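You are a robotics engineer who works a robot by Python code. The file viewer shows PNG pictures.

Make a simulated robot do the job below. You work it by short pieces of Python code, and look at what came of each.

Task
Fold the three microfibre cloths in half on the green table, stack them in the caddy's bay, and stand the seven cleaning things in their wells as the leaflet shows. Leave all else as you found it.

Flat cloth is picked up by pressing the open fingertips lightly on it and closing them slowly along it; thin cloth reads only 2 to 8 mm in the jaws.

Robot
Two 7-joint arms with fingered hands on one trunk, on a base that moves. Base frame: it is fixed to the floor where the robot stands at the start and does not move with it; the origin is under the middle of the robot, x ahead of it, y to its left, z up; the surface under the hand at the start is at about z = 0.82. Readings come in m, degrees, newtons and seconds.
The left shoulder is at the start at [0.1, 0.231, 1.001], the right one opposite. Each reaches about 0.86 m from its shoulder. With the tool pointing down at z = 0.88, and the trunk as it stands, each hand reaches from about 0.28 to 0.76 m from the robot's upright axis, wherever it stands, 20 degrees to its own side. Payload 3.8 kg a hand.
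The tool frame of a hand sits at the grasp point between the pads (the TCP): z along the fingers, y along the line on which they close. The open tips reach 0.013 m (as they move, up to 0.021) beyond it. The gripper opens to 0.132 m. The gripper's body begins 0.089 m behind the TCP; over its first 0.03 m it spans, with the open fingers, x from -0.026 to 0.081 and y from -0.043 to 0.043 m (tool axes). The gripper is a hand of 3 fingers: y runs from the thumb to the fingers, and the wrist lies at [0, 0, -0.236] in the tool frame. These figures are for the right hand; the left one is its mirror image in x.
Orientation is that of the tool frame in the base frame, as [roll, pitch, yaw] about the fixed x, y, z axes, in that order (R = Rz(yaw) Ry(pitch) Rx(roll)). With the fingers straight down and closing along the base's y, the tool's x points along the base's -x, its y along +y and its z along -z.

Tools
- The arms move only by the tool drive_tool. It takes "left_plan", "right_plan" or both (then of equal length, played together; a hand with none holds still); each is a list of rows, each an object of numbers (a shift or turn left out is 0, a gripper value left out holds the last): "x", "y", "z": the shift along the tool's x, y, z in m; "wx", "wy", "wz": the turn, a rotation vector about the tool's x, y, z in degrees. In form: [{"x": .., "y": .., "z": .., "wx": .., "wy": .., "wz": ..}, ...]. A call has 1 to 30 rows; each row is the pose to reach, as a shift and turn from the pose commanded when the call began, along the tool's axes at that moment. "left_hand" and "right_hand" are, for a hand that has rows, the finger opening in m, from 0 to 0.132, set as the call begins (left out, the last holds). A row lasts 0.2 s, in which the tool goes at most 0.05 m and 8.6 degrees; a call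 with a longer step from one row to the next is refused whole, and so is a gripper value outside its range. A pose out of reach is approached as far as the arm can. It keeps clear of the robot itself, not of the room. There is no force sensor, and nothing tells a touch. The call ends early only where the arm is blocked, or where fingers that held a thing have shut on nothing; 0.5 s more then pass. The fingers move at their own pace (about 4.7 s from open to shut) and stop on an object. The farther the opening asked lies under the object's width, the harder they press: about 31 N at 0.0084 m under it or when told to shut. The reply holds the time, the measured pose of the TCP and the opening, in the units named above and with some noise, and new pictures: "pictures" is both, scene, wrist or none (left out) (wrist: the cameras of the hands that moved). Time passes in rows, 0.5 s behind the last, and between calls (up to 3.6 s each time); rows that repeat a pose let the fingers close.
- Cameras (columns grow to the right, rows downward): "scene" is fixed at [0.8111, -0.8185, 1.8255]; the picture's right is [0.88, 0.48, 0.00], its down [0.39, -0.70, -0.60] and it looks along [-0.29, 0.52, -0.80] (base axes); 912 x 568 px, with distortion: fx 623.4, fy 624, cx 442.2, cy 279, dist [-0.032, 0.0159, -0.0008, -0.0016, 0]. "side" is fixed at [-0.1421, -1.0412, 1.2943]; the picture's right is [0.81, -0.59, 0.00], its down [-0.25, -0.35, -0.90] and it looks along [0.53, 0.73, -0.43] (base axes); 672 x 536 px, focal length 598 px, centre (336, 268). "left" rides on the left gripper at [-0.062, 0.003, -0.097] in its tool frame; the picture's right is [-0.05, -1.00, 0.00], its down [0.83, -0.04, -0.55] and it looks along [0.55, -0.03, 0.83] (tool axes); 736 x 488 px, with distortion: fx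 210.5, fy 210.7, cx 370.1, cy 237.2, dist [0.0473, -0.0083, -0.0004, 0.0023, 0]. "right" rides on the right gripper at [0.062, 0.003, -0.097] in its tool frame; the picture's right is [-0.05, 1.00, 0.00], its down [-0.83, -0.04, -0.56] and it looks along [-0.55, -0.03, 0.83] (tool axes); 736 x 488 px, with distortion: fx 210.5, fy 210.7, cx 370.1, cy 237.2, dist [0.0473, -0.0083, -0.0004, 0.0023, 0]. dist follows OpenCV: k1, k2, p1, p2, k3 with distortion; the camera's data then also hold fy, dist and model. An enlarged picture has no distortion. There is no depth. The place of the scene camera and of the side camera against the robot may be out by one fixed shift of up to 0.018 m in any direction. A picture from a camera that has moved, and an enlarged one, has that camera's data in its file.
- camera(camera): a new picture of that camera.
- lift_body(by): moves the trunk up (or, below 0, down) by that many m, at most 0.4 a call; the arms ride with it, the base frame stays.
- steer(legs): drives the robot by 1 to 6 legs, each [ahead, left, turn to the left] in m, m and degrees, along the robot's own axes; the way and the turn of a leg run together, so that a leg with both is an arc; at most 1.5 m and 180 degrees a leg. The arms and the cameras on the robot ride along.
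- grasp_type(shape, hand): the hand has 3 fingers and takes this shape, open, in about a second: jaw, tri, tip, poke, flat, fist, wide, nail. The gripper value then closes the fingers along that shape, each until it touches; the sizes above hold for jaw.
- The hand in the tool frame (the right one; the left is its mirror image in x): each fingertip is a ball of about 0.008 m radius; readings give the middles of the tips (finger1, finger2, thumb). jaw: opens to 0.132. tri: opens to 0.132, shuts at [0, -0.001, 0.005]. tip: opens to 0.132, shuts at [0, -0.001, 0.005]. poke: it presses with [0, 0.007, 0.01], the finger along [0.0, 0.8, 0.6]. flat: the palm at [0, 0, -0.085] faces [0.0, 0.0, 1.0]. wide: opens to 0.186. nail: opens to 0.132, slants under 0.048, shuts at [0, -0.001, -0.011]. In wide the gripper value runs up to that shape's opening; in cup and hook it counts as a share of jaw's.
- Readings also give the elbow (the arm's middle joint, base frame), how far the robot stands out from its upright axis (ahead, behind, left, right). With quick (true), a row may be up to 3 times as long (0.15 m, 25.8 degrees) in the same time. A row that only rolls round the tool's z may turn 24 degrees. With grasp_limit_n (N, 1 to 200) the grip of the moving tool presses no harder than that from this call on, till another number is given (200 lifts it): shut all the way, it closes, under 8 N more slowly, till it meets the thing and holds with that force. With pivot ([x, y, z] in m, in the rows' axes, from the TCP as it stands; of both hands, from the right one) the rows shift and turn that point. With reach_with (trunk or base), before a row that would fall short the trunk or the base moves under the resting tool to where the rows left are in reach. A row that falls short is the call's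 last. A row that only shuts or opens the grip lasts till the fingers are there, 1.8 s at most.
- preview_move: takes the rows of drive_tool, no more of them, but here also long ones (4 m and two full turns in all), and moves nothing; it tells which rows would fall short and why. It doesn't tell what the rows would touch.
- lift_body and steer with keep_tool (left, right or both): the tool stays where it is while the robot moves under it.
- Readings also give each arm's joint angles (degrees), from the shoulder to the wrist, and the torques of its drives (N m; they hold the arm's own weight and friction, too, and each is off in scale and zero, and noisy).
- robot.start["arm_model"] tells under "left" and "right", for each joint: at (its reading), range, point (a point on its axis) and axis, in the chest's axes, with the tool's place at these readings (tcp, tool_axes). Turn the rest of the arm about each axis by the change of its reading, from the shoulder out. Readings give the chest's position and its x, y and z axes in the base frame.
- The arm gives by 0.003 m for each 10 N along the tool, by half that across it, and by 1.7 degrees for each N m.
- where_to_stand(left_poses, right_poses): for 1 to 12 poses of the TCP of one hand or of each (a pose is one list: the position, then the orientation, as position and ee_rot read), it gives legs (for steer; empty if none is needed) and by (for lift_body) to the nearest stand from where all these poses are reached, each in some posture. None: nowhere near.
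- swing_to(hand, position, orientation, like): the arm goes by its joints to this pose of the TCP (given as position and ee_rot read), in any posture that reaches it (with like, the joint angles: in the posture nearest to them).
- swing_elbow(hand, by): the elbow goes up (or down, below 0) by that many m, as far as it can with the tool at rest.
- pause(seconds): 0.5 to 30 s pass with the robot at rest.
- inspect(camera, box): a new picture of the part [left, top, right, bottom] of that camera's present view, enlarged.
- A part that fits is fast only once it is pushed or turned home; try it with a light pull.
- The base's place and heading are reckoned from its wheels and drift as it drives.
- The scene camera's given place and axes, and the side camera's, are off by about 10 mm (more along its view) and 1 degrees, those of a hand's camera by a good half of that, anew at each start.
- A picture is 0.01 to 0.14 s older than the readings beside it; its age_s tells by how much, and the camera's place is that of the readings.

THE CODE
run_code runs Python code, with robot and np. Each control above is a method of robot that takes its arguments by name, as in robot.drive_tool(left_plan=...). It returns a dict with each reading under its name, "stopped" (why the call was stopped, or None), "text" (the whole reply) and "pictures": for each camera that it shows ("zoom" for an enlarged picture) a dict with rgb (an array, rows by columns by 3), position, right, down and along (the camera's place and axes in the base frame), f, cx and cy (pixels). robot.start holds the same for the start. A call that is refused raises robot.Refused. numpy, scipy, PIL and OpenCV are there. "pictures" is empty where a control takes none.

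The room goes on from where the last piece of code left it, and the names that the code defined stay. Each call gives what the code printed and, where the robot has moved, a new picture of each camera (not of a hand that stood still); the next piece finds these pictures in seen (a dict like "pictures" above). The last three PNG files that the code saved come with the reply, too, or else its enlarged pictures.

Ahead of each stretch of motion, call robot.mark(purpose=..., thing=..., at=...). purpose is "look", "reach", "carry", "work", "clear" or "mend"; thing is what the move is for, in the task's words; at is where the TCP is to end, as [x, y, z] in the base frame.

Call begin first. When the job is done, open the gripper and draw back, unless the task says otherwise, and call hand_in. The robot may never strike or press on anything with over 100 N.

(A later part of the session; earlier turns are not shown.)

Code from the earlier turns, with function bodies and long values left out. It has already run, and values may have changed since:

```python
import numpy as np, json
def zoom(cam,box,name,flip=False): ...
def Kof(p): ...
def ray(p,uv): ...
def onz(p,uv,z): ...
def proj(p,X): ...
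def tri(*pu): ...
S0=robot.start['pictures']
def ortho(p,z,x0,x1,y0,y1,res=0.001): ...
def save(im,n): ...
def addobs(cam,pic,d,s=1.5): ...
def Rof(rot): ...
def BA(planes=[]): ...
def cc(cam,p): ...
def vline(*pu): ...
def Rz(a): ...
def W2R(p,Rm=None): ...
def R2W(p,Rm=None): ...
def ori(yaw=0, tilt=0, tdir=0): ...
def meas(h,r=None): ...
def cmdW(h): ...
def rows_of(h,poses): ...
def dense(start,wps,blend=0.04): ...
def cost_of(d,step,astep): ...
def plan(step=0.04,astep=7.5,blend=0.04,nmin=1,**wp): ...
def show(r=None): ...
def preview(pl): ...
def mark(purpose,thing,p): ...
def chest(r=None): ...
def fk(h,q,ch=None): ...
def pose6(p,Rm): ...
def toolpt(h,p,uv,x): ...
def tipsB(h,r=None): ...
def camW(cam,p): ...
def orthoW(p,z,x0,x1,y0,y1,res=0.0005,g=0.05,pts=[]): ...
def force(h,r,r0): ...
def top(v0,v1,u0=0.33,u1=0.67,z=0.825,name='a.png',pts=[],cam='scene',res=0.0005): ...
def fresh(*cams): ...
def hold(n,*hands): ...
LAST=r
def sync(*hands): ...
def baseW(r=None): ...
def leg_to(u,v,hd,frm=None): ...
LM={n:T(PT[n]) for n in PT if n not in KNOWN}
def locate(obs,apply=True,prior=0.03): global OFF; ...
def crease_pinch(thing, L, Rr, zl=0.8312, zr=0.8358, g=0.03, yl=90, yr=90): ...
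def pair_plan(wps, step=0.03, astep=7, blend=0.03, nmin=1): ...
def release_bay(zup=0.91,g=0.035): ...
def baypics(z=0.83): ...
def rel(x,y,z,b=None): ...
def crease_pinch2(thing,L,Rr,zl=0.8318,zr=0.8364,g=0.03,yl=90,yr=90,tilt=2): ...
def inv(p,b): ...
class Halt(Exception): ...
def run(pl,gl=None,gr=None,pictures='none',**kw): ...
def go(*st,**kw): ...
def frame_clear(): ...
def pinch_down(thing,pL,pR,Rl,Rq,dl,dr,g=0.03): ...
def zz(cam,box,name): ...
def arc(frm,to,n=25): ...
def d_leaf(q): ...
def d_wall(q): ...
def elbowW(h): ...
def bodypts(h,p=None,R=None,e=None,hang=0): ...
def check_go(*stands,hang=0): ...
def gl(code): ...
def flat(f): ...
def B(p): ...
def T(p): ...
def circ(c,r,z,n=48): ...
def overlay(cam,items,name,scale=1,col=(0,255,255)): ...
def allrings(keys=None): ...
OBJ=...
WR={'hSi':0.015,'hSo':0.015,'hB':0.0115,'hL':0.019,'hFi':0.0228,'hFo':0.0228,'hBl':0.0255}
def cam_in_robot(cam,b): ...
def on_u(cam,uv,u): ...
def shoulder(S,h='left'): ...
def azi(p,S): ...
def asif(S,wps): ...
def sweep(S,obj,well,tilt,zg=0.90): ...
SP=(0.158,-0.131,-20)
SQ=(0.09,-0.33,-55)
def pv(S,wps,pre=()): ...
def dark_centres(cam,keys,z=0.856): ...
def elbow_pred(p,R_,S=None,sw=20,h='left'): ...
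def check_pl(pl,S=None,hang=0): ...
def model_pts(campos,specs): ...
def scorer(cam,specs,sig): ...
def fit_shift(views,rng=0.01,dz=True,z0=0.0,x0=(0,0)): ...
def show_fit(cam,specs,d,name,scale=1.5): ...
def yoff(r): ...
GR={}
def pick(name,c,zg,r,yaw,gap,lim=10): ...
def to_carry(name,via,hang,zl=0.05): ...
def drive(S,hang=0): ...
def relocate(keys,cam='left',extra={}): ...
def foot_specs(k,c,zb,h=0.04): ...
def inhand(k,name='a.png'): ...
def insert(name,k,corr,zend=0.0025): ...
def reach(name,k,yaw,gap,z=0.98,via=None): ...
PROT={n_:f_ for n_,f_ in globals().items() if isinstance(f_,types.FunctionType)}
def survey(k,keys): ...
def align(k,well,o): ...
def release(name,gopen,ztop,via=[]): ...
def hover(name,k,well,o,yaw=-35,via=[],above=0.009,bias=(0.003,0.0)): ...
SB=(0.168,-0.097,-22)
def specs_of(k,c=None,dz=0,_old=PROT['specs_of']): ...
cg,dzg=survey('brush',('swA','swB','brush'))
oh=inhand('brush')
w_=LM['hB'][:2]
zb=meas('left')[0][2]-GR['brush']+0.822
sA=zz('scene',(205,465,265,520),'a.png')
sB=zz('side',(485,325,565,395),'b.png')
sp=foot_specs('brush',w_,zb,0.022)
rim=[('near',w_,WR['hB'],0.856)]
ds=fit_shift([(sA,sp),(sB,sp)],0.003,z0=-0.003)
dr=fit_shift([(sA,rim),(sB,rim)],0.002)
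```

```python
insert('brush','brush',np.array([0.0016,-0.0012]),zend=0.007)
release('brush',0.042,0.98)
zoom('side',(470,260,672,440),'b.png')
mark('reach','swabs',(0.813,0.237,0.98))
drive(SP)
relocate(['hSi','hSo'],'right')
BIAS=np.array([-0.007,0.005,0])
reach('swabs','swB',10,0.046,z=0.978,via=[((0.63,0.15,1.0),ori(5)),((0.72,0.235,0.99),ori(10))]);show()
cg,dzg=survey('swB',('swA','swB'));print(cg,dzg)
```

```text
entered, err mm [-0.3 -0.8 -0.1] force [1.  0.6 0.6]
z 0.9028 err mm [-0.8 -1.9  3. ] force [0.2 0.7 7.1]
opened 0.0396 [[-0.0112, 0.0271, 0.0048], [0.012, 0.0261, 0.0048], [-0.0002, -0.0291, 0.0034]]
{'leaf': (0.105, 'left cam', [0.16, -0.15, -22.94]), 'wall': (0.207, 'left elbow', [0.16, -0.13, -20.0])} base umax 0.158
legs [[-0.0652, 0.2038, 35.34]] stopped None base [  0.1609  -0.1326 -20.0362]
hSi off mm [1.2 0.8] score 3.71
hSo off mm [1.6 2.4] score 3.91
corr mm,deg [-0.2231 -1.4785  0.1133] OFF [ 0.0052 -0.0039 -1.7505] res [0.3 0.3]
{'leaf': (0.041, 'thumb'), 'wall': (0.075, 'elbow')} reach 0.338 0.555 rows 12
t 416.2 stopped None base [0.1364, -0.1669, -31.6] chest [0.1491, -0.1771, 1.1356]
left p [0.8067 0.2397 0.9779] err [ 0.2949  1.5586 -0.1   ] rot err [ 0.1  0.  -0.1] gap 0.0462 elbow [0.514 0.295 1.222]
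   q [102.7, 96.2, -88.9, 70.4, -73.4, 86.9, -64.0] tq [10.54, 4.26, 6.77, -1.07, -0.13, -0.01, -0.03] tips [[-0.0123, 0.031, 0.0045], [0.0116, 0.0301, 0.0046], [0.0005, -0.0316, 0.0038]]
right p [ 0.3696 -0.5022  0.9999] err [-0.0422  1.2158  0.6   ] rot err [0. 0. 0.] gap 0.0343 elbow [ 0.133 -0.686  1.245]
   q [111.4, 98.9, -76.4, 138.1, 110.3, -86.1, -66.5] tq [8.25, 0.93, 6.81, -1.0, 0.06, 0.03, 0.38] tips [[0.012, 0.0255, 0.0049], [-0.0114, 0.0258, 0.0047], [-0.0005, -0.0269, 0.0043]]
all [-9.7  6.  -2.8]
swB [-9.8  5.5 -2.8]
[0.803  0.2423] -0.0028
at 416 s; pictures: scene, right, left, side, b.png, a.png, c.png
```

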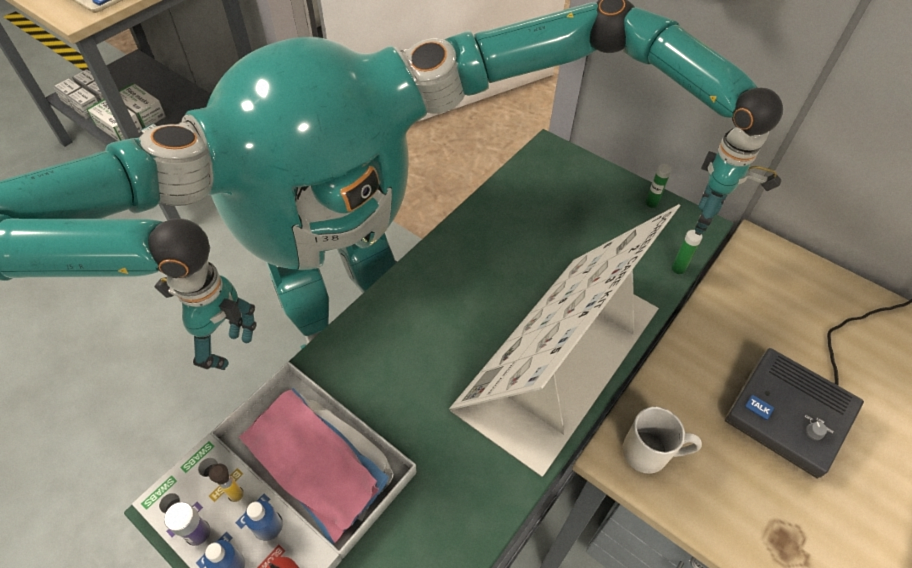

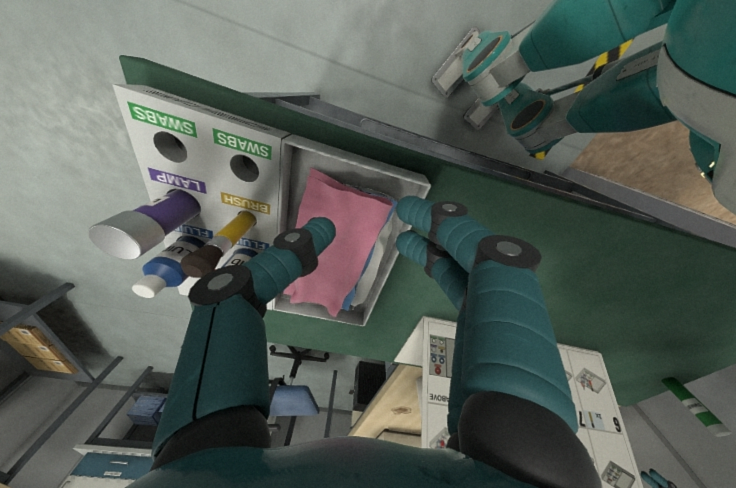

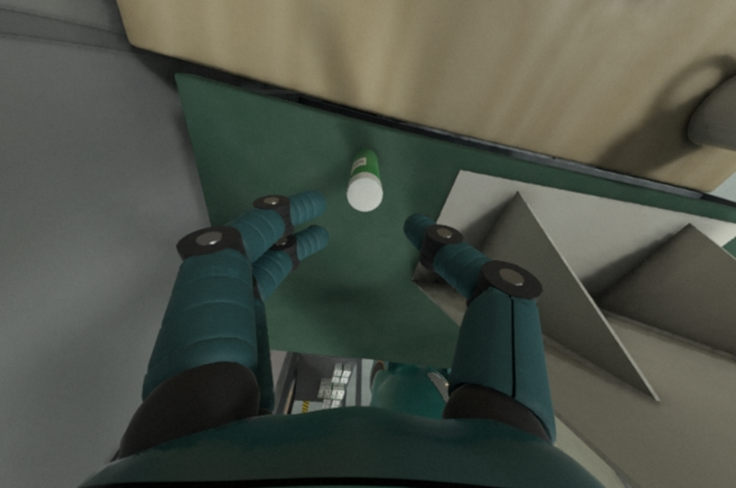

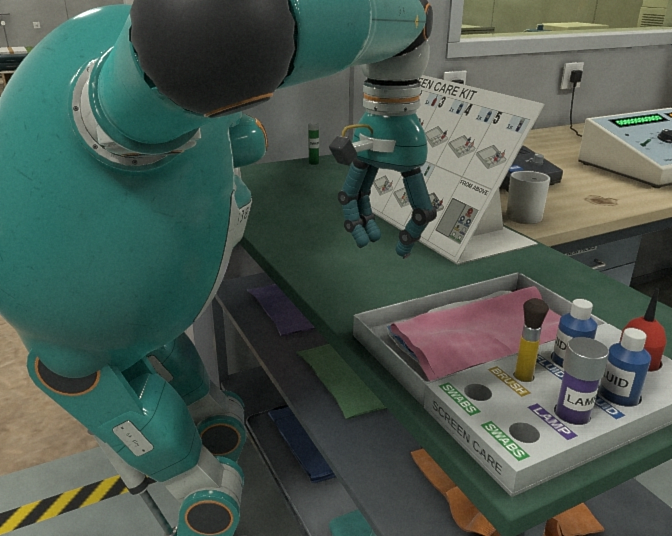

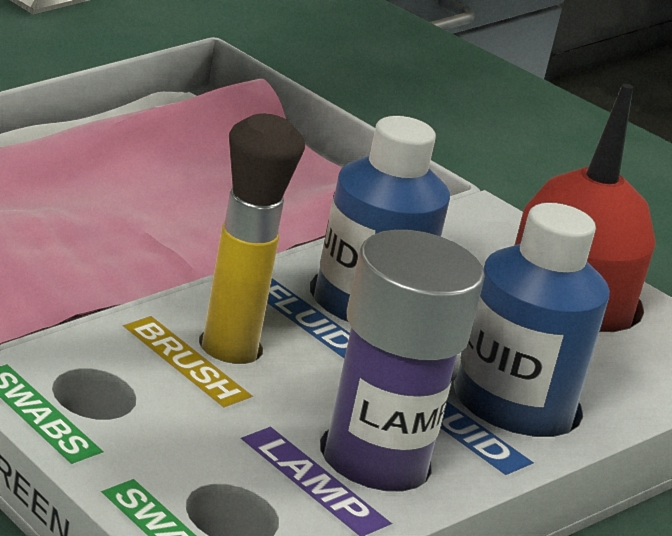

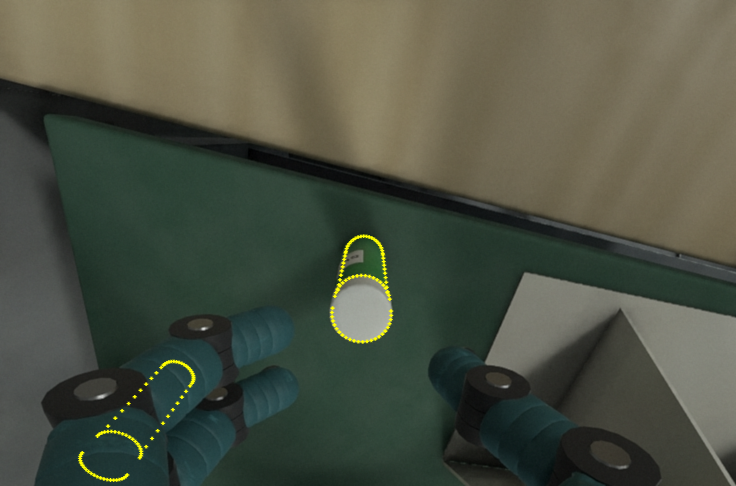

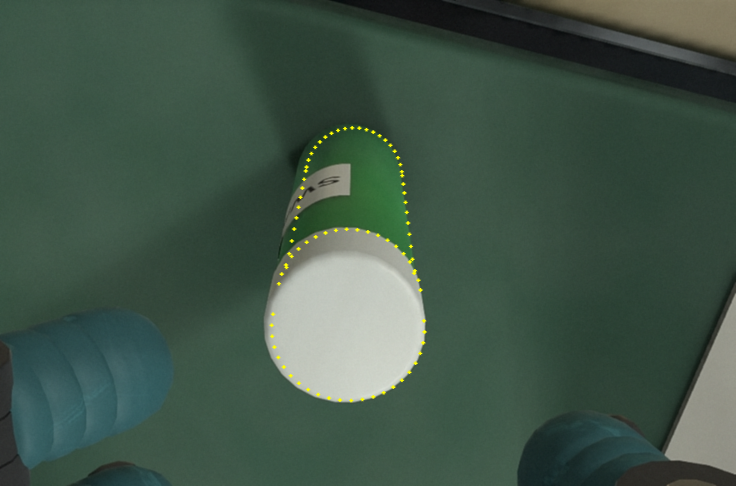

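```python
OBJ['swB']['r']=OBJ['swA']['r']=0.0135
p,R_=pick('swabs',np.array([0.8038,0.2432]),0.906,0.0135,10,0.046)
GR['swB']=meas('left')[0][2]
zoom('left',(260,100,480,330),'c.png')
if not 0.016<LAST['left_finger_gap']<0.027: raise Halt('odd grasp')
mark('carry','swabs',(0.418,-0.706,0.91))
to_carry('swabs',[((0.72,0.24,0.995),ori(10)),((0.615,0.16,1.005),ori(5))],0.085,zl=0.05)
if LAST['left_finger_gap']<0.015: raise Halt('lost it')
drive(SQ,0.085)
relocate(['hSi','hSo'])
oh=inhand('swB')
hover('swabs','swB','hSo',oh,yaw=-20,bias=(0.003,-0.001),above=0.011,via=[((0.415,-0.60,1.0),ori(-25))]);show()
cr_=align('swB','hSo',oh)
def fixedfit(k,well):
    w_=LM[well][:2];zb=meas('left')[0][2]-GR[k]+0.822;V=[]
    for cam,hw in(('scene',28),('side',38)):
        uv=proj(camW(cam,seen[cam]),[w_[0],w_[1],0.868])[0];V.append(zz(cam,[int(uv[0]-hw),int(uv[1]-hw*0.8),int(uv[0]+hw),int(uv[1]+hw*0.8)],'c.png'))
    sp=foot_specs(k,w_,zb,0.022);rim=[('near',w_,WR[well],0.856)]
    ds=fit_shift([(v,sp) for v in V],0.003,z0=-0.002);dr=fit_shift([(v,rim) for v in V],0.002)
    print('fixed cams: foot',(ds*1000).round(1),'rim',(dr*1000).round(1),'correction',((dr-ds)*1000).round(1))
    im=show_fit(V[0],rim,dr,None,1);c2=dict(V[0]);c2['rgb']=im;show_fit(c2,sp,ds,'c.png',1);return dr-ds
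fresh('scene','side');cf=fixedfit('swB','hSo')
```

```text
at grasp, err mm [ 0.8  1.1 -0.2]
gap 0.0224 tips [[-0.0109, 0.0159, 0.0061], [0.012, 0.0183, 0.0055], [0.0004, -0.0186, 0.0025]]
{'leaf': (0.044, 'load'), 'wall': (0.068, 'elbow')} reach 0.334 0.549 rows 14
gap 0.0215
{'leaf': (0.056, 'left load', [0.16, -0.15, -23.05]), 'wall': (0.211, 'left elbow', [0.16, -0.13, -20.15])} base umax 0.161
legs [[0.0645, -0.2019, -34.85]] stopped None base [  0.0852  -0.3289 -55.0495]
hSi off mm [ 0.4 -3.6] score 3.98
hSo off mm [ 0.4 -2. ] score 4.02
corr mm,deg [ 1.4136  3.7973 -0.0712] OFF [ 0.0041 -0.0076 -1.8218] res [0.1 0.1]
foot in tool frame mm [1.2 2.1]
{'leaf': (0.224, 'elbow'), 'wall': (0.703, 'elbow')} reach 0.353 0.497 rows 9
t 427.5 stopped None base [0.0233, -0.3433, -66.5] chest [0.0319, -0.3631, 1.1355]
left p [ 0.4207 -0.71    0.951 ] err [-0.2744 -0.6409 -0.    ] rot err [-0.3 -0.1 -0.4] gap 0.0215 elbow [ 0.563 -0.447  1.211]
   q [114.3, 45.9, -83.3, 91.2, -78.6, 84.1, 13.7] tq [16.35, 4.21, 7.47, -0.45, -0.11, -0.03, 0.02] tips [[-0.0121, 0.0162, 0.0055], [0.0125, 0.0178, 0.0055], [0.0004, -0.0186, 0.0025]]
right p [ 0.0523 -0.7501  0.9997] err [-0.0399  0.196   0.3   ] rot err [0. 0. 0.] gap 0.0343 elbow [-0.247 -0.767  1.245]
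   q [111.4, 98.9, -76.4, 138.1, 110.3, -86.1, -66.5] tq [8.17, 1.16, 7.26, -1.15, 0.12, 0.0, 0.42] tips [[0.012, 0.0255, 0.0049], [-0.0114, 0.0258, 0.0047], [-0.0005, -0.0269, 0.0043]]
well [ 2.4 -1.9 -2.8] foot [ 0.4 -0.2  0. ] hand [-0.7 -0.1] side [-3.2 -2. ] combined [-0.9 -0. ]
fixed cams: foot [ 1.4  0.4 -0.8] rim [ 0.5  0.3 -0.4] correction [-1.  -0.1  0.4]
at 427 s; pictures: scene, right, left, side, a.png, b.png, c.png
```

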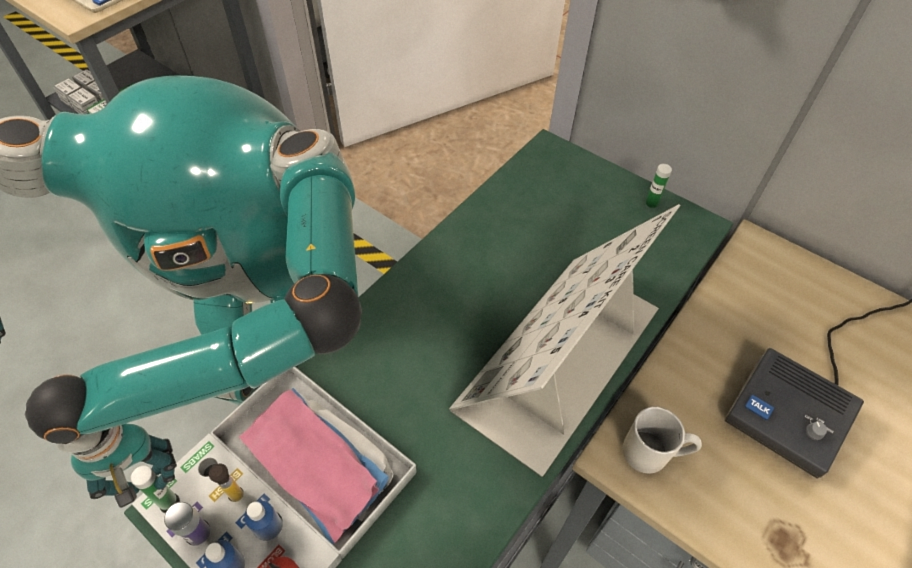

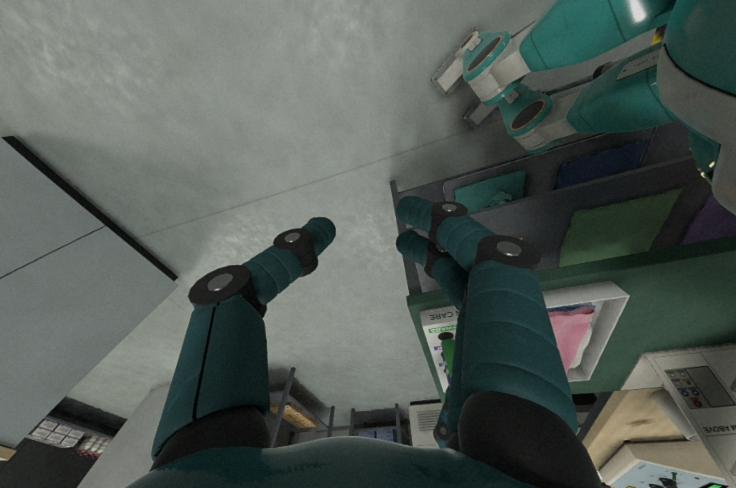

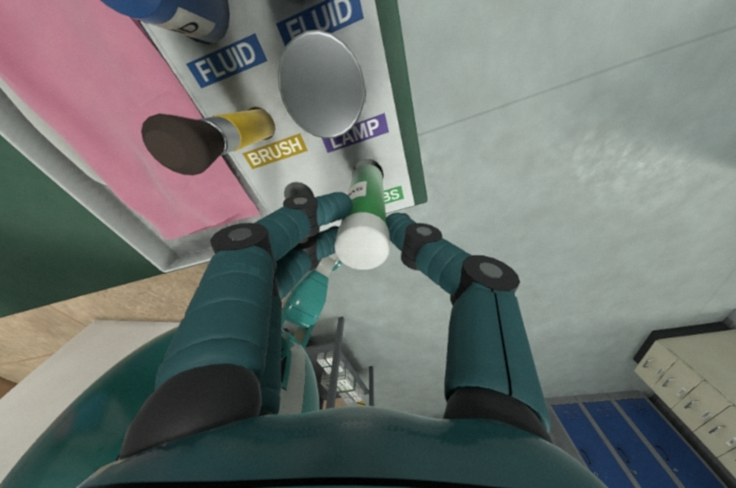

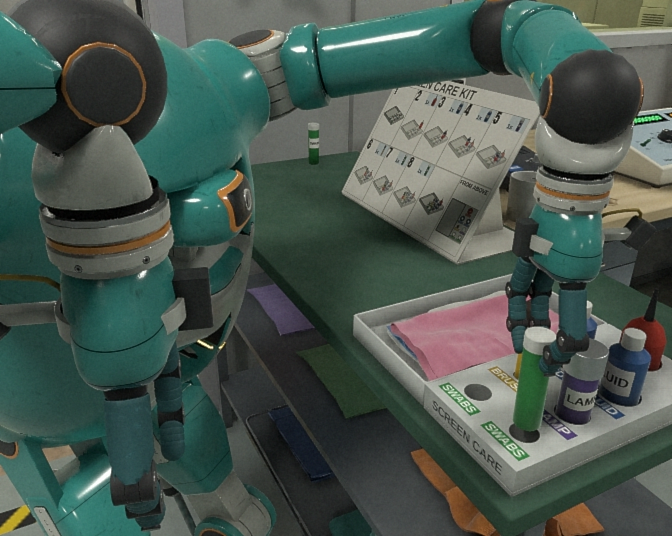

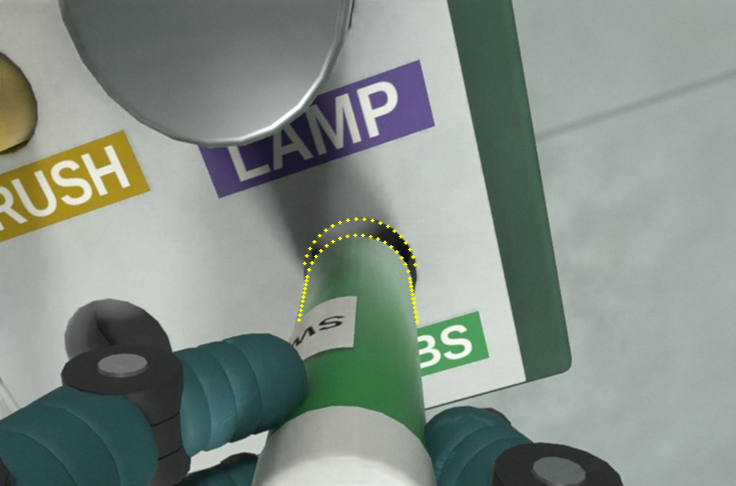

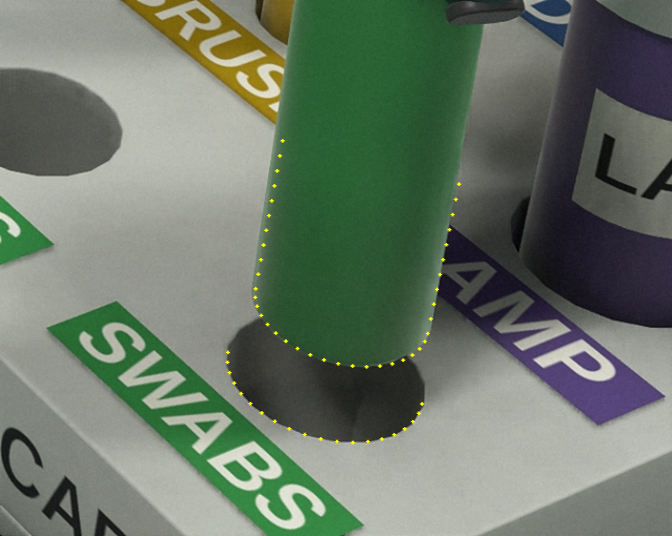

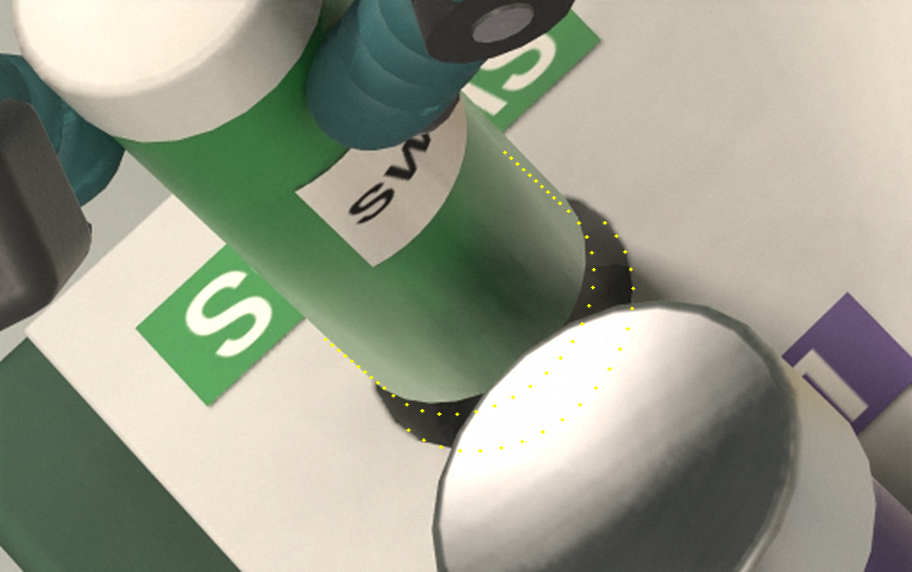

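```python
insert('swabs','swB',np.array([-0.0007,-0.0001]),zend=0.0035)
release('swabs',0.041,0.975,via=[((0.43,-0.60,1.0),ori(-25))])
zoom('side',(460,260,672,460),'b.png')
mark('reach','swabs',(0.683,0.369,0.98))
drive((0.143,-0.15,-18))
relocate(['hSi'],'right')
BIAS=np.array([-0.008,0.005,0])
reach('swabs','swA',10,0.046,z=0.978,via=[((0.615,0.16,1.0),ori(5))]);show();print(frame_clear())
def specs_of(k,c=None,dz=0,_old=specs_of):
    if k[:2]=='sw':
        c=OBJ[k]['c'] if c is None else c
        return [('far',c,0.0142,0.925+dz),('near',c,0.0143,0.91+dz),('near',c,0.0135,0.822+dz),('side',c,0.0135,0.826+dz,0.9+dz)]
    return _old(k,c,dz)
cg,dzg=survey('swA',('swA',));print(cg,dzg)
```

```text
entered, err mm [-0.5 -0.  -0.3] force [-1.  -1.1 -0.4]
z 0.9095 err mm [-0.3 -0.3  1.2] force [0.3 0.3 3.5]
opened 0.0399 [[-0.0121, 0.0266, 0.0052], [0.0118, 0.0275, 0.0051], [0.0004, -0.028, 0.0041]]
{'leaf': (0.115, 'left cam', [0.14, -0.19, -25.7]), 'wall': (0.212, 'left elbow', [0.14, -0.15, -18.0])} base umax 0.143
legs [[-0.0593, 0.1779, 36.98]] stopped None base [  0.1441  -0.1517 -17.7782]
hSi off mm [2.4 2.8] score 3.63
corr mm,deg [-1.9309 -2.5818  0.065 ] OFF [ 0.0059 -0.0052 -1.7567] res [0.]
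{'leaf': (0.091, 'cam'), 'wall': (0.06, 'knuck')} reach 0.34 0.531 rows 12
t 438.6 stopped None base [0.115, -0.1852, -29.3] chest [0.1304, -0.196, 1.1349]
left p [0.675 0.369 0.979] err [-0.1948 -1.754   1.    ] rot err [ 0.1 -0.3 -0.3] gap 0.0462 elbow [0.377 0.341 1.239]
   q [94.6, 116.7, -88.4, 79.0, -69.7, 83.3, -80.3] tq [4.92, 5.09, 6.7, -1.9, 0.07, 0.1, 0.02] tips [[-0.0124, 0.0309, 0.0056], [0.0114, 0.0307, 0.0049], [-0.0001, -0.0323, 0.0039]]
right p [ 0.3696 -0.5139  0.9996] err [-0.6821 -1.6687 -0.5   ] rot err [ 0.2 -0.1  0. ] gap 0.0343 elbow [ 0.141 -0.708  1.245]
   q [111.6, 99.0, -76.3, 138.1, 110.4, -86.2, -66.5] tq [8.25, 0.56, 7.47, -1.46, 0.06, 0.01, 0.42] tips [[0.012, 0.0255, 0.0049], [-0.0114, 0.0258, 0.0047], [-0.0005, -0.0269, 0.0043]]
(np.float64(0.131), array([0.377, 0.341, 1.239]))
all [-10.5   4.8  -2.8]
swA [-10.7   4.7  -2.8]
[0.6719 0.374 ] -0.0028
at 439 s; pictures: scene, right, left, side, b.png, a.png, c.png
```

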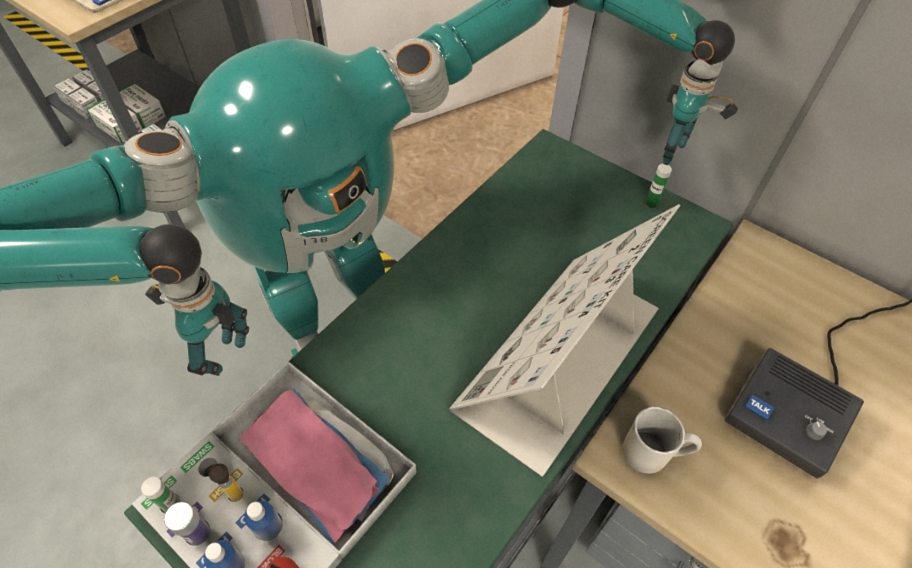

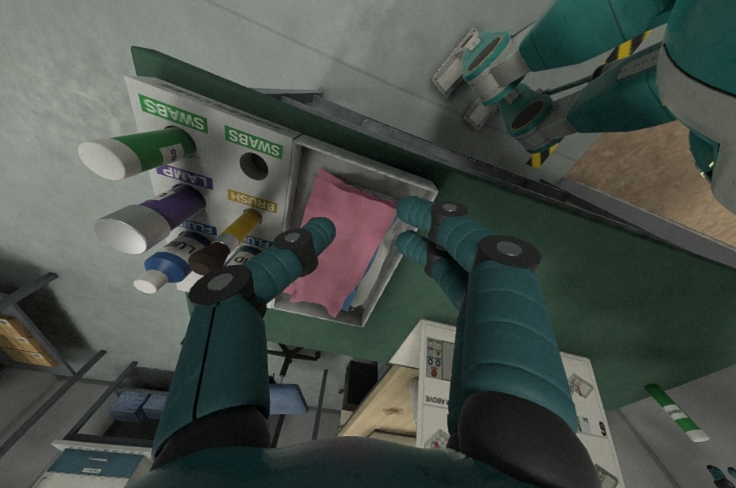

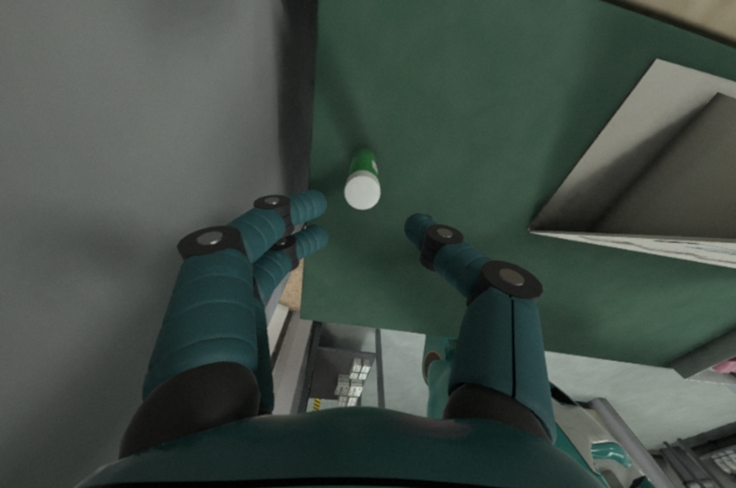

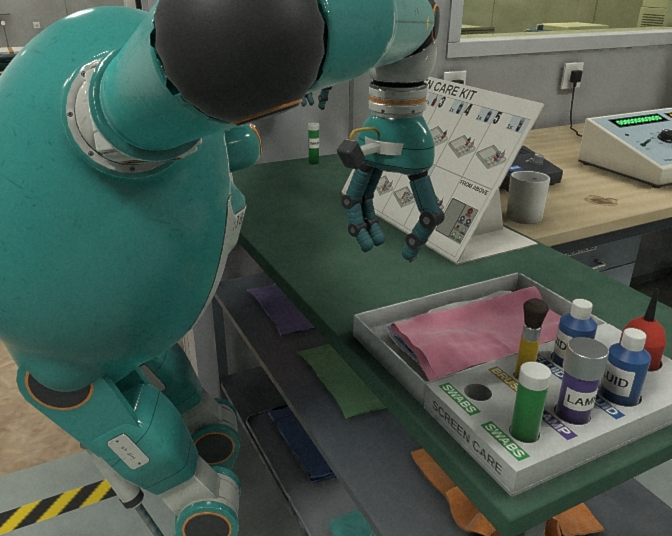

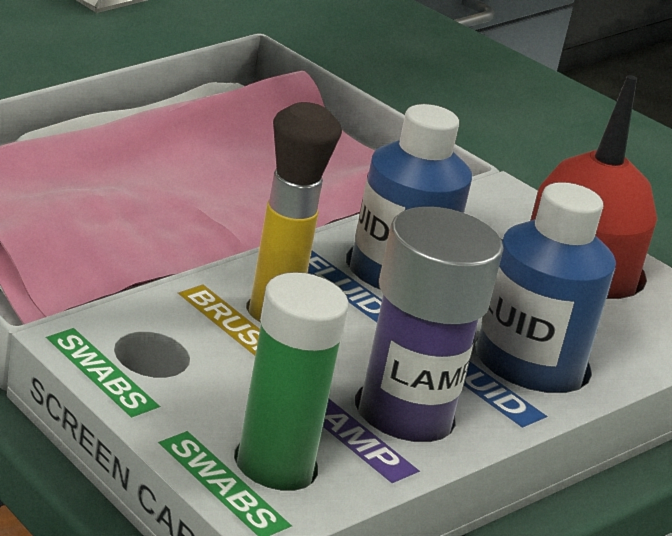

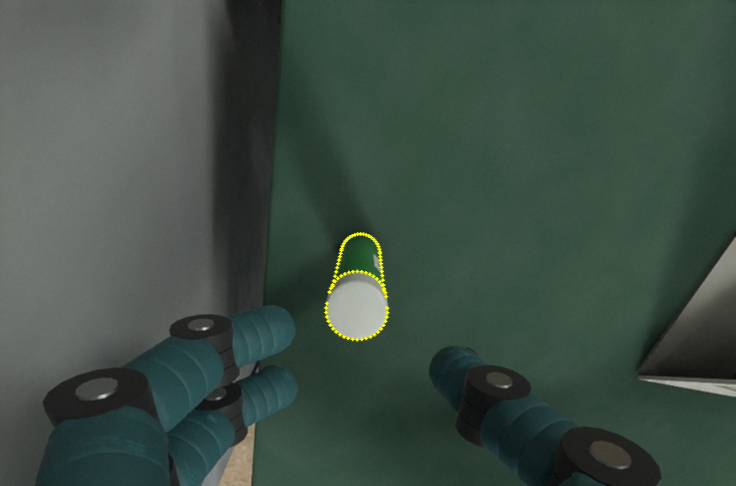

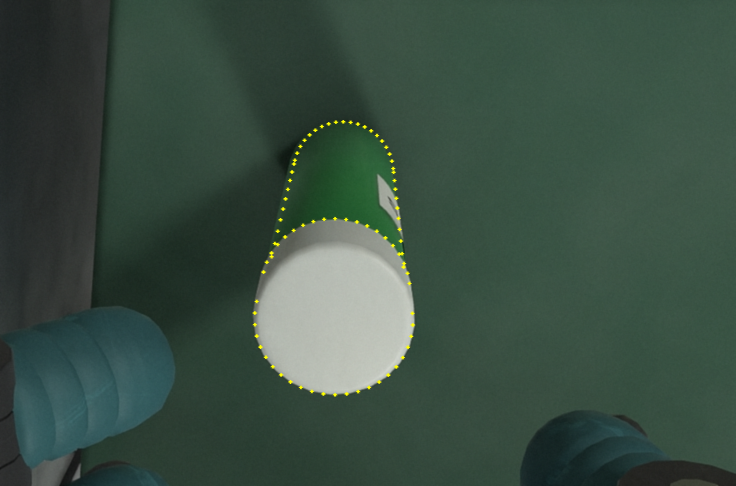

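```python
p,R_=pick('swabs',cg+[0.0004,0],0.9055,0.0135,10,0.046)
GR['swA']=meas('left')[0][2]
if not 0.016<LAST['left_finger_gap']<0.027: raise Halt('odd grasp')
mark('carry','swabs',(0.418,-0.632,0.91))
to_carry('swabs',[((0.61,0.17,1.0),ori(6))],0.085,zl=0.05)
if LAST['left_finger_gap']<0.015: raise Halt('lost it')
drive(SQ,0.085)
relocate(['hSi'])
oh=inhand('swA')
hover('swabs','swA','hSi',oh,yaw=-28,bias=(0.001,-0.001),above=0.011,via=[((0.42,-0.585,0.995),ori(-30))]);show()
cr_=align('swA','hSi',oh)
zoom('left',(150,0,600,330),'c.png')
```

```text
at grasp, err mm [-0.2 -2.   1.2]
gap 0.0211 tips [[-0.0116, 0.0195, 0.0049], [0.012, 0.0187, 0.0052], [0.0002, -0.019, 0.0039]]
{'leaf': (0.05, 'load'), 'wall': (0.06, 'elbow')} reach 0.342 0.524 rows 14
gap 0.0205
{'leaf': (0.072, 'left load', [0.14, -0.2, -27.13]), 'wall': (0.218, 'left elbow', [0.14, -0.15, -17.84])} base umax 0.143
legs [[0.0629, -0.1754, -37.16]] stopped None base [  0.0906  -0.3281 -55.0433]
hSi off mm [ 1.2 -2. ] score 4.27
corr mm,deg [ 0.61    2.7559 -0.0421] OFF [ 0.0055 -0.008  -1.7988] res [0.]
foot in tool frame mm [0.8 4.4]
{'leaf': (0.221, 'elbow'), 'wall': (0.708, 'elbow')} reach 0.351 0.425 rows 7
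t 450.0 stopped None base [0.0292, -0.3452, -66.5] chest [0.0365, -0.3655, 1.1352]
left p [ 0.4177 -0.6377  0.9518] err [ 0.3857 -0.4666  0.2   ] rot err [-0.  -0.1 -0.1] gap 0.0205 elbow [ 0.597 -0.4    1.214]
   q [112.3, 55.9, -80.9, 110.0, -79.5, 83.9, 14.7] tq [14.36, 4.3, 7.58, -0.36, -0.12, 0.01, -0.06] tips [[-0.0122, 0.0177, 0.0053], [0.012, 0.0187, 0.0052], [0.0002, -0.0178, 0.0042]]
right p [ 0.0558 -0.7512  0.9995] err [-0.8803 -0.6893 -0.4   ] rot err [0. 0. 0.] gap 0.0343 elbow [-0.243 -0.768  1.245]
   q [111.5, 98.9, -76.3, 138.1, 110.3, -86.2, -66.5] tq [8.38, 0.9, 7.24, -1.31, 0.06, -0.05, 0.39] tips [[0.012, 0.0255, 0.0049], [-0.0114, 0.0258, 0.0047], [-0.0005, -0.0269, 0.0043]]
well [ 1.9 -1.8 -2.8] foot [ 0.3 -0.3  0. ] hand [ 0.2 -0.1] side [-3.1 -2.2] combined [-0.6  0.3]
at 450 s; pictures: scene, right, left, side, a.png, b.png, c.png
```

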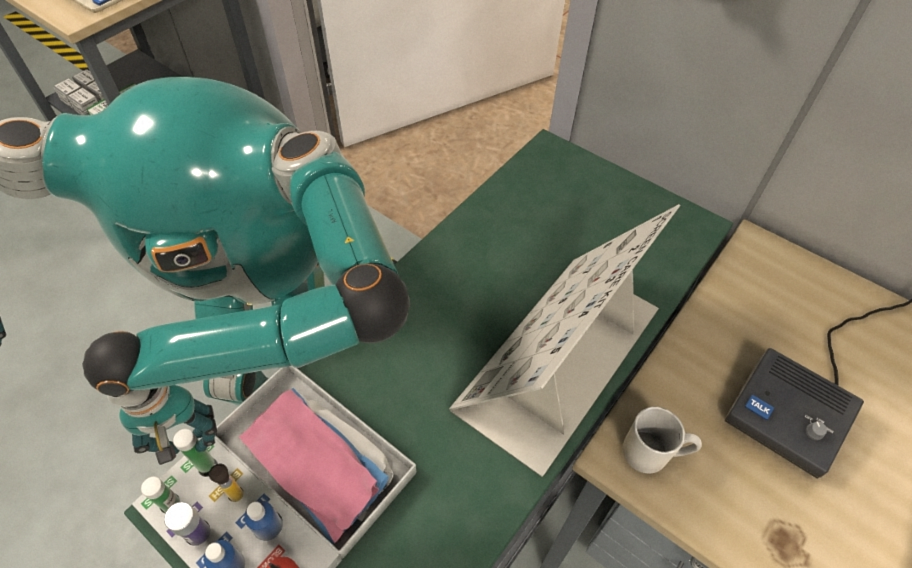

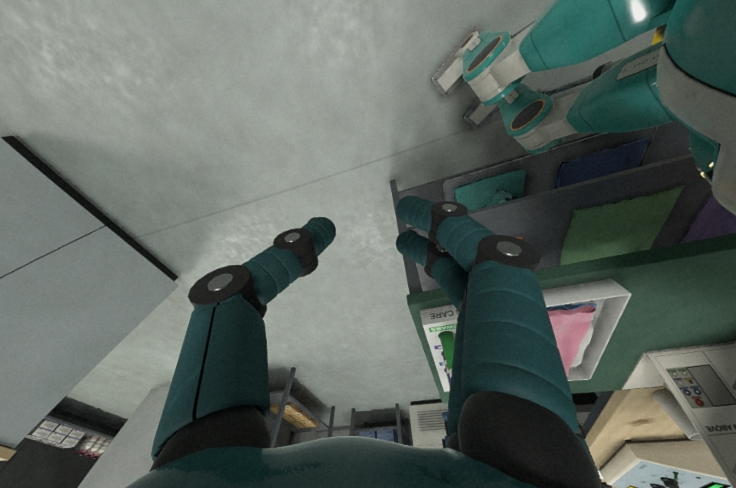

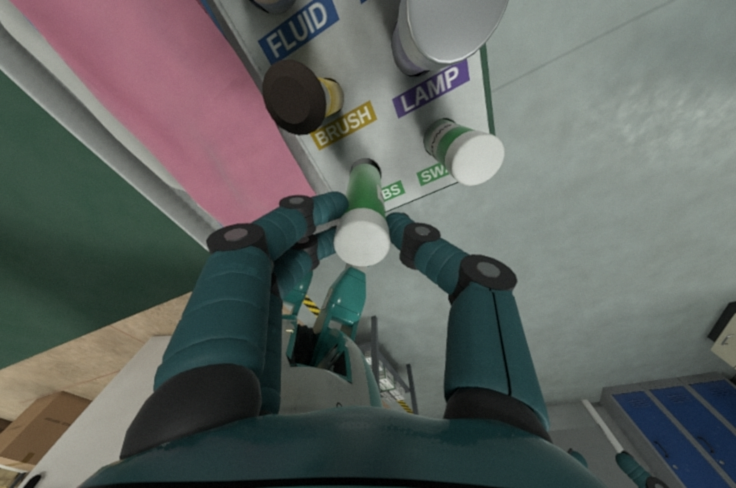

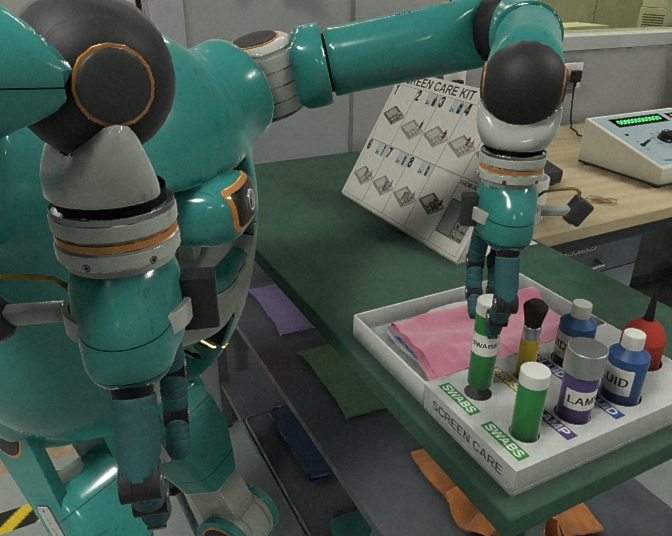

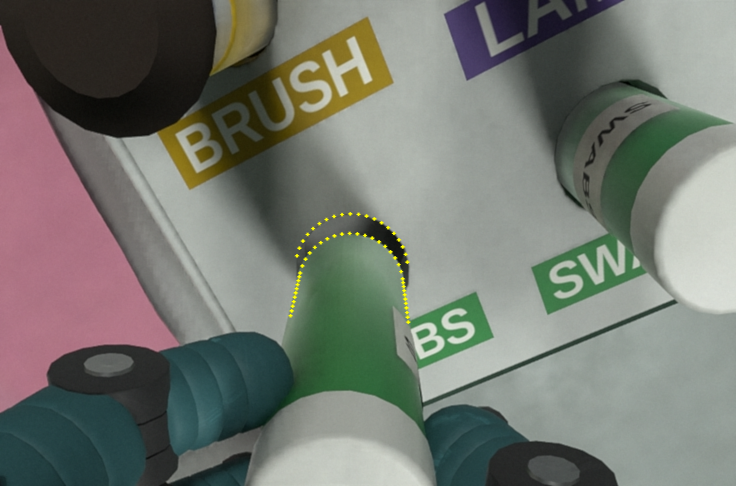

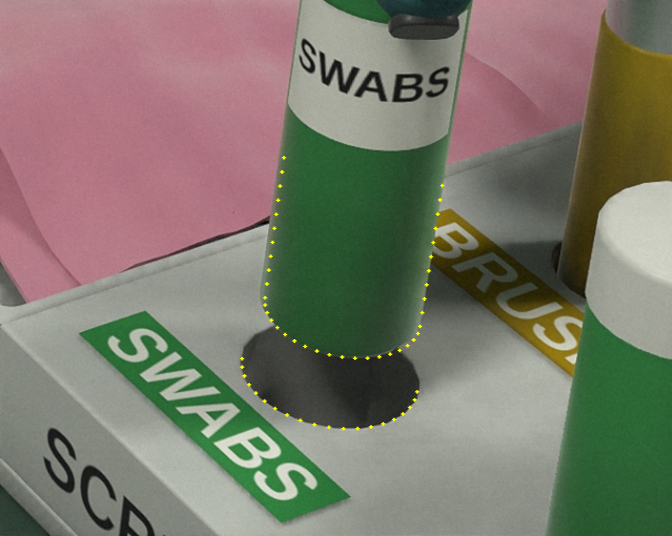

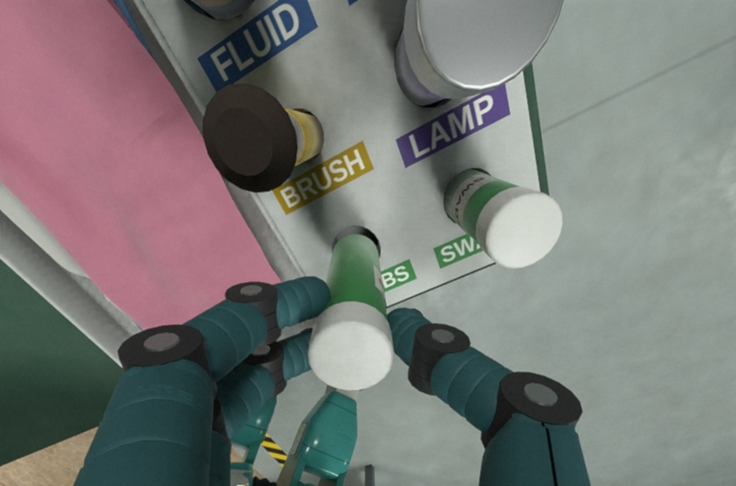

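```python
insert('swabs','swA',np.array([-0.0004,0.0002]),zend=0.003)
p,R_=cmdW('left');p=np.r_[p[:2],meas('left')[0][2]];b_=baseW();end=rel(0.37,0.24,1.07)
mark('clear','swabs',end)
run({'left':[(p,R_)]*3},gl=0.041);print('opened',LAST['left_finger_gap'])
if LAST['left_finger_gap']<0.036: raise Halt('did not open')
run(plan(left=[(np.r_[p[:2],0.99],R_)],step=0.035))
run(plan(left=[(end,ori(b_[2]+20))],right=[cmdW('right')],step=0.04),gl=0.08,gr=0.08);show()
zoom('side',(340,250,672,510),'a.png');zoom('scene',(110,340,440,568),'b.png');zoom('scene',(420,130,912,500),'c.png')
```

```text
entered, err mm [-0.3 -0.2  0.4] force [0.3 0.  0.8]
z 0.9096 err mm [-0.5 -0.   1.1] force [0.2 0.7 3.9]
opened 0.0393
t 456.9 stopped None base [0.0292, -0.3452, -66.5] chest [0.0369, -0.3658, 1.134]
left p [ 0.4986 -0.4912  1.0708] err [-0.6413 -0.0157  0.8   ] rot err [-0.   0.3  0. ] gap 0.0782 elbow [ 0.624 -0.223  1.259]
   q [118.3, 88.6, -70.8, 124.5, -62.5, 96.5, -5.2] tq [10.3, 1.2, 5.96, -2.23, -0.03, 0.15, 0.01] tips [[-0.0124, 0.0476, 0.0047], [0.0123, 0.0483, 0.0048], [-0.0008, -0.0491, 0.0039]]
right p [ 0.0558 -0.7512  0.9995] err [-0.8803 -0.6893 -0.4   ] rot err [-0.  0. -0.] gap 0.0799 elbow [-0.243 -0.768  1.244]
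   q [111.7, 99.1, -76.2, 138.1, 110.5, -86.3, -66.5] tq [8.53, 0.31, 7.28, -0.72, 0.08, -0.08, 0.39] tips [[0.0119, 0.0483, 0.0064], [-0.0116, 0.0483, 0.0058], [0.0, -0.0494, 0.004]]
at 457 s; pictures: scene, right, left, side, a.png, b.png, c.png
```

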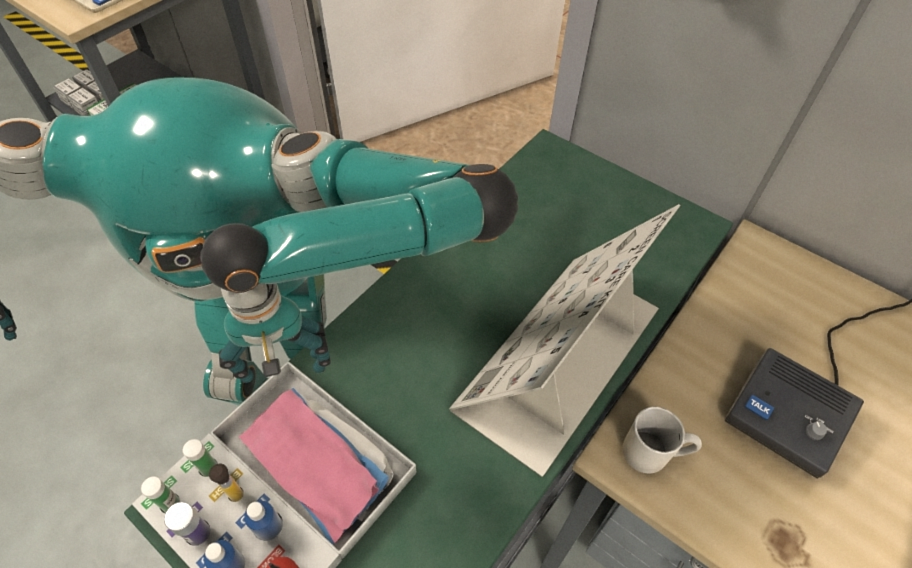

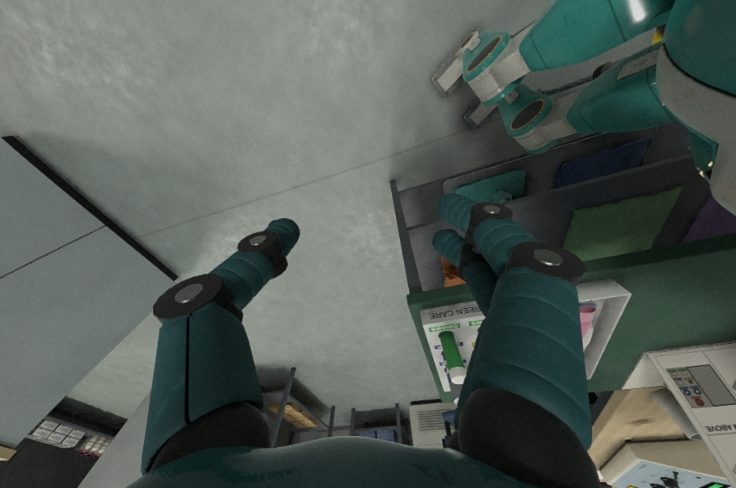

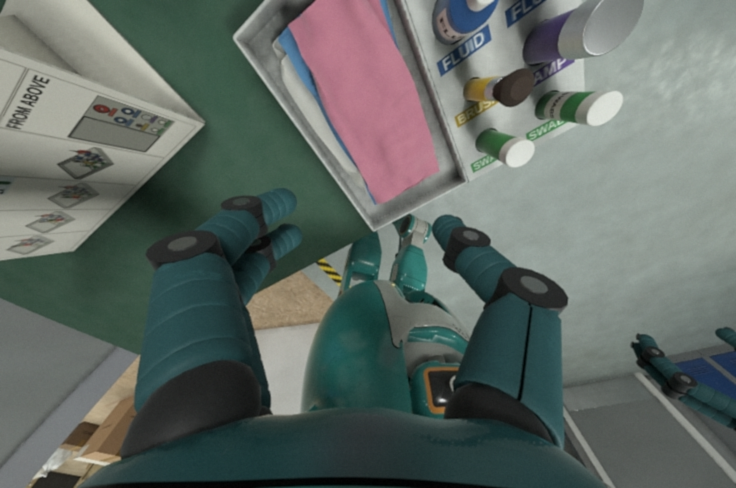

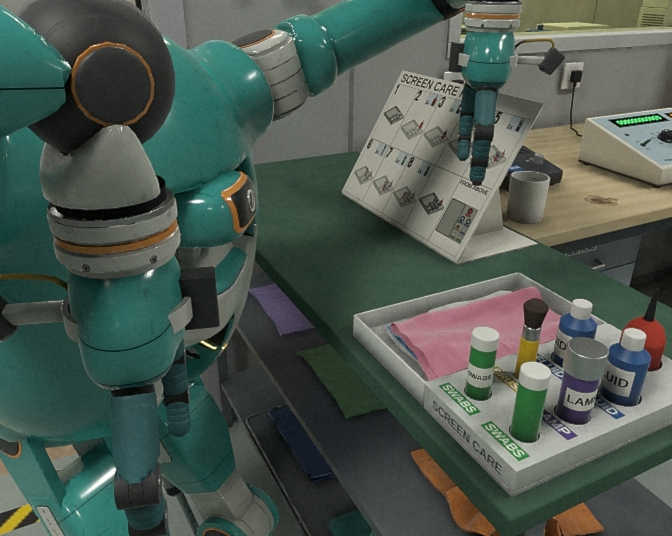

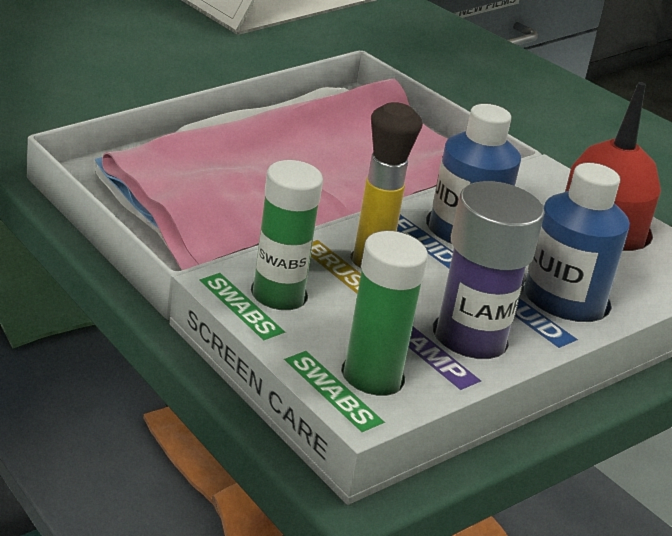

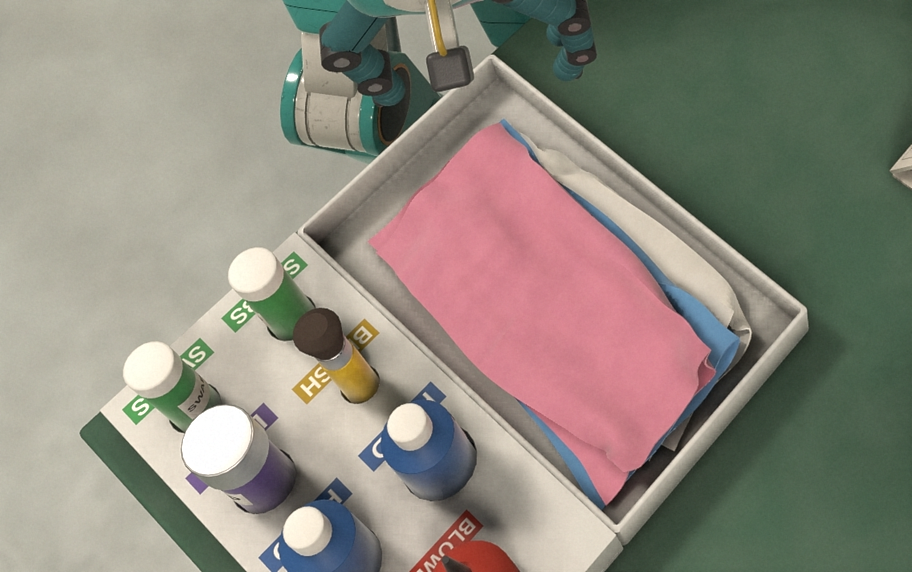

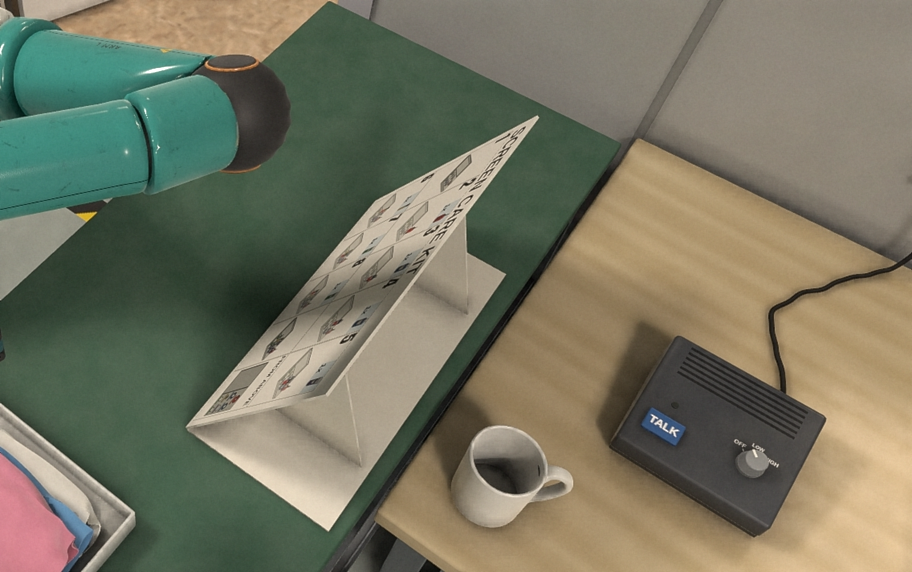

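```python
zoom('side',(410,170,500,255),'a.png')
top(-0.62,-0.39,0.36,0.69,0.836,'b.png')
s0=S0['pictures']['scene']['rgb'] if 'pictures' in S0 else S0['scene']['rgb']
fresh('scene');save(np.vstack([s0,seen['scene']['rgb']]),'c.png')
```

```text
at 457 s; pictures: a.png, b.png, c.png
```

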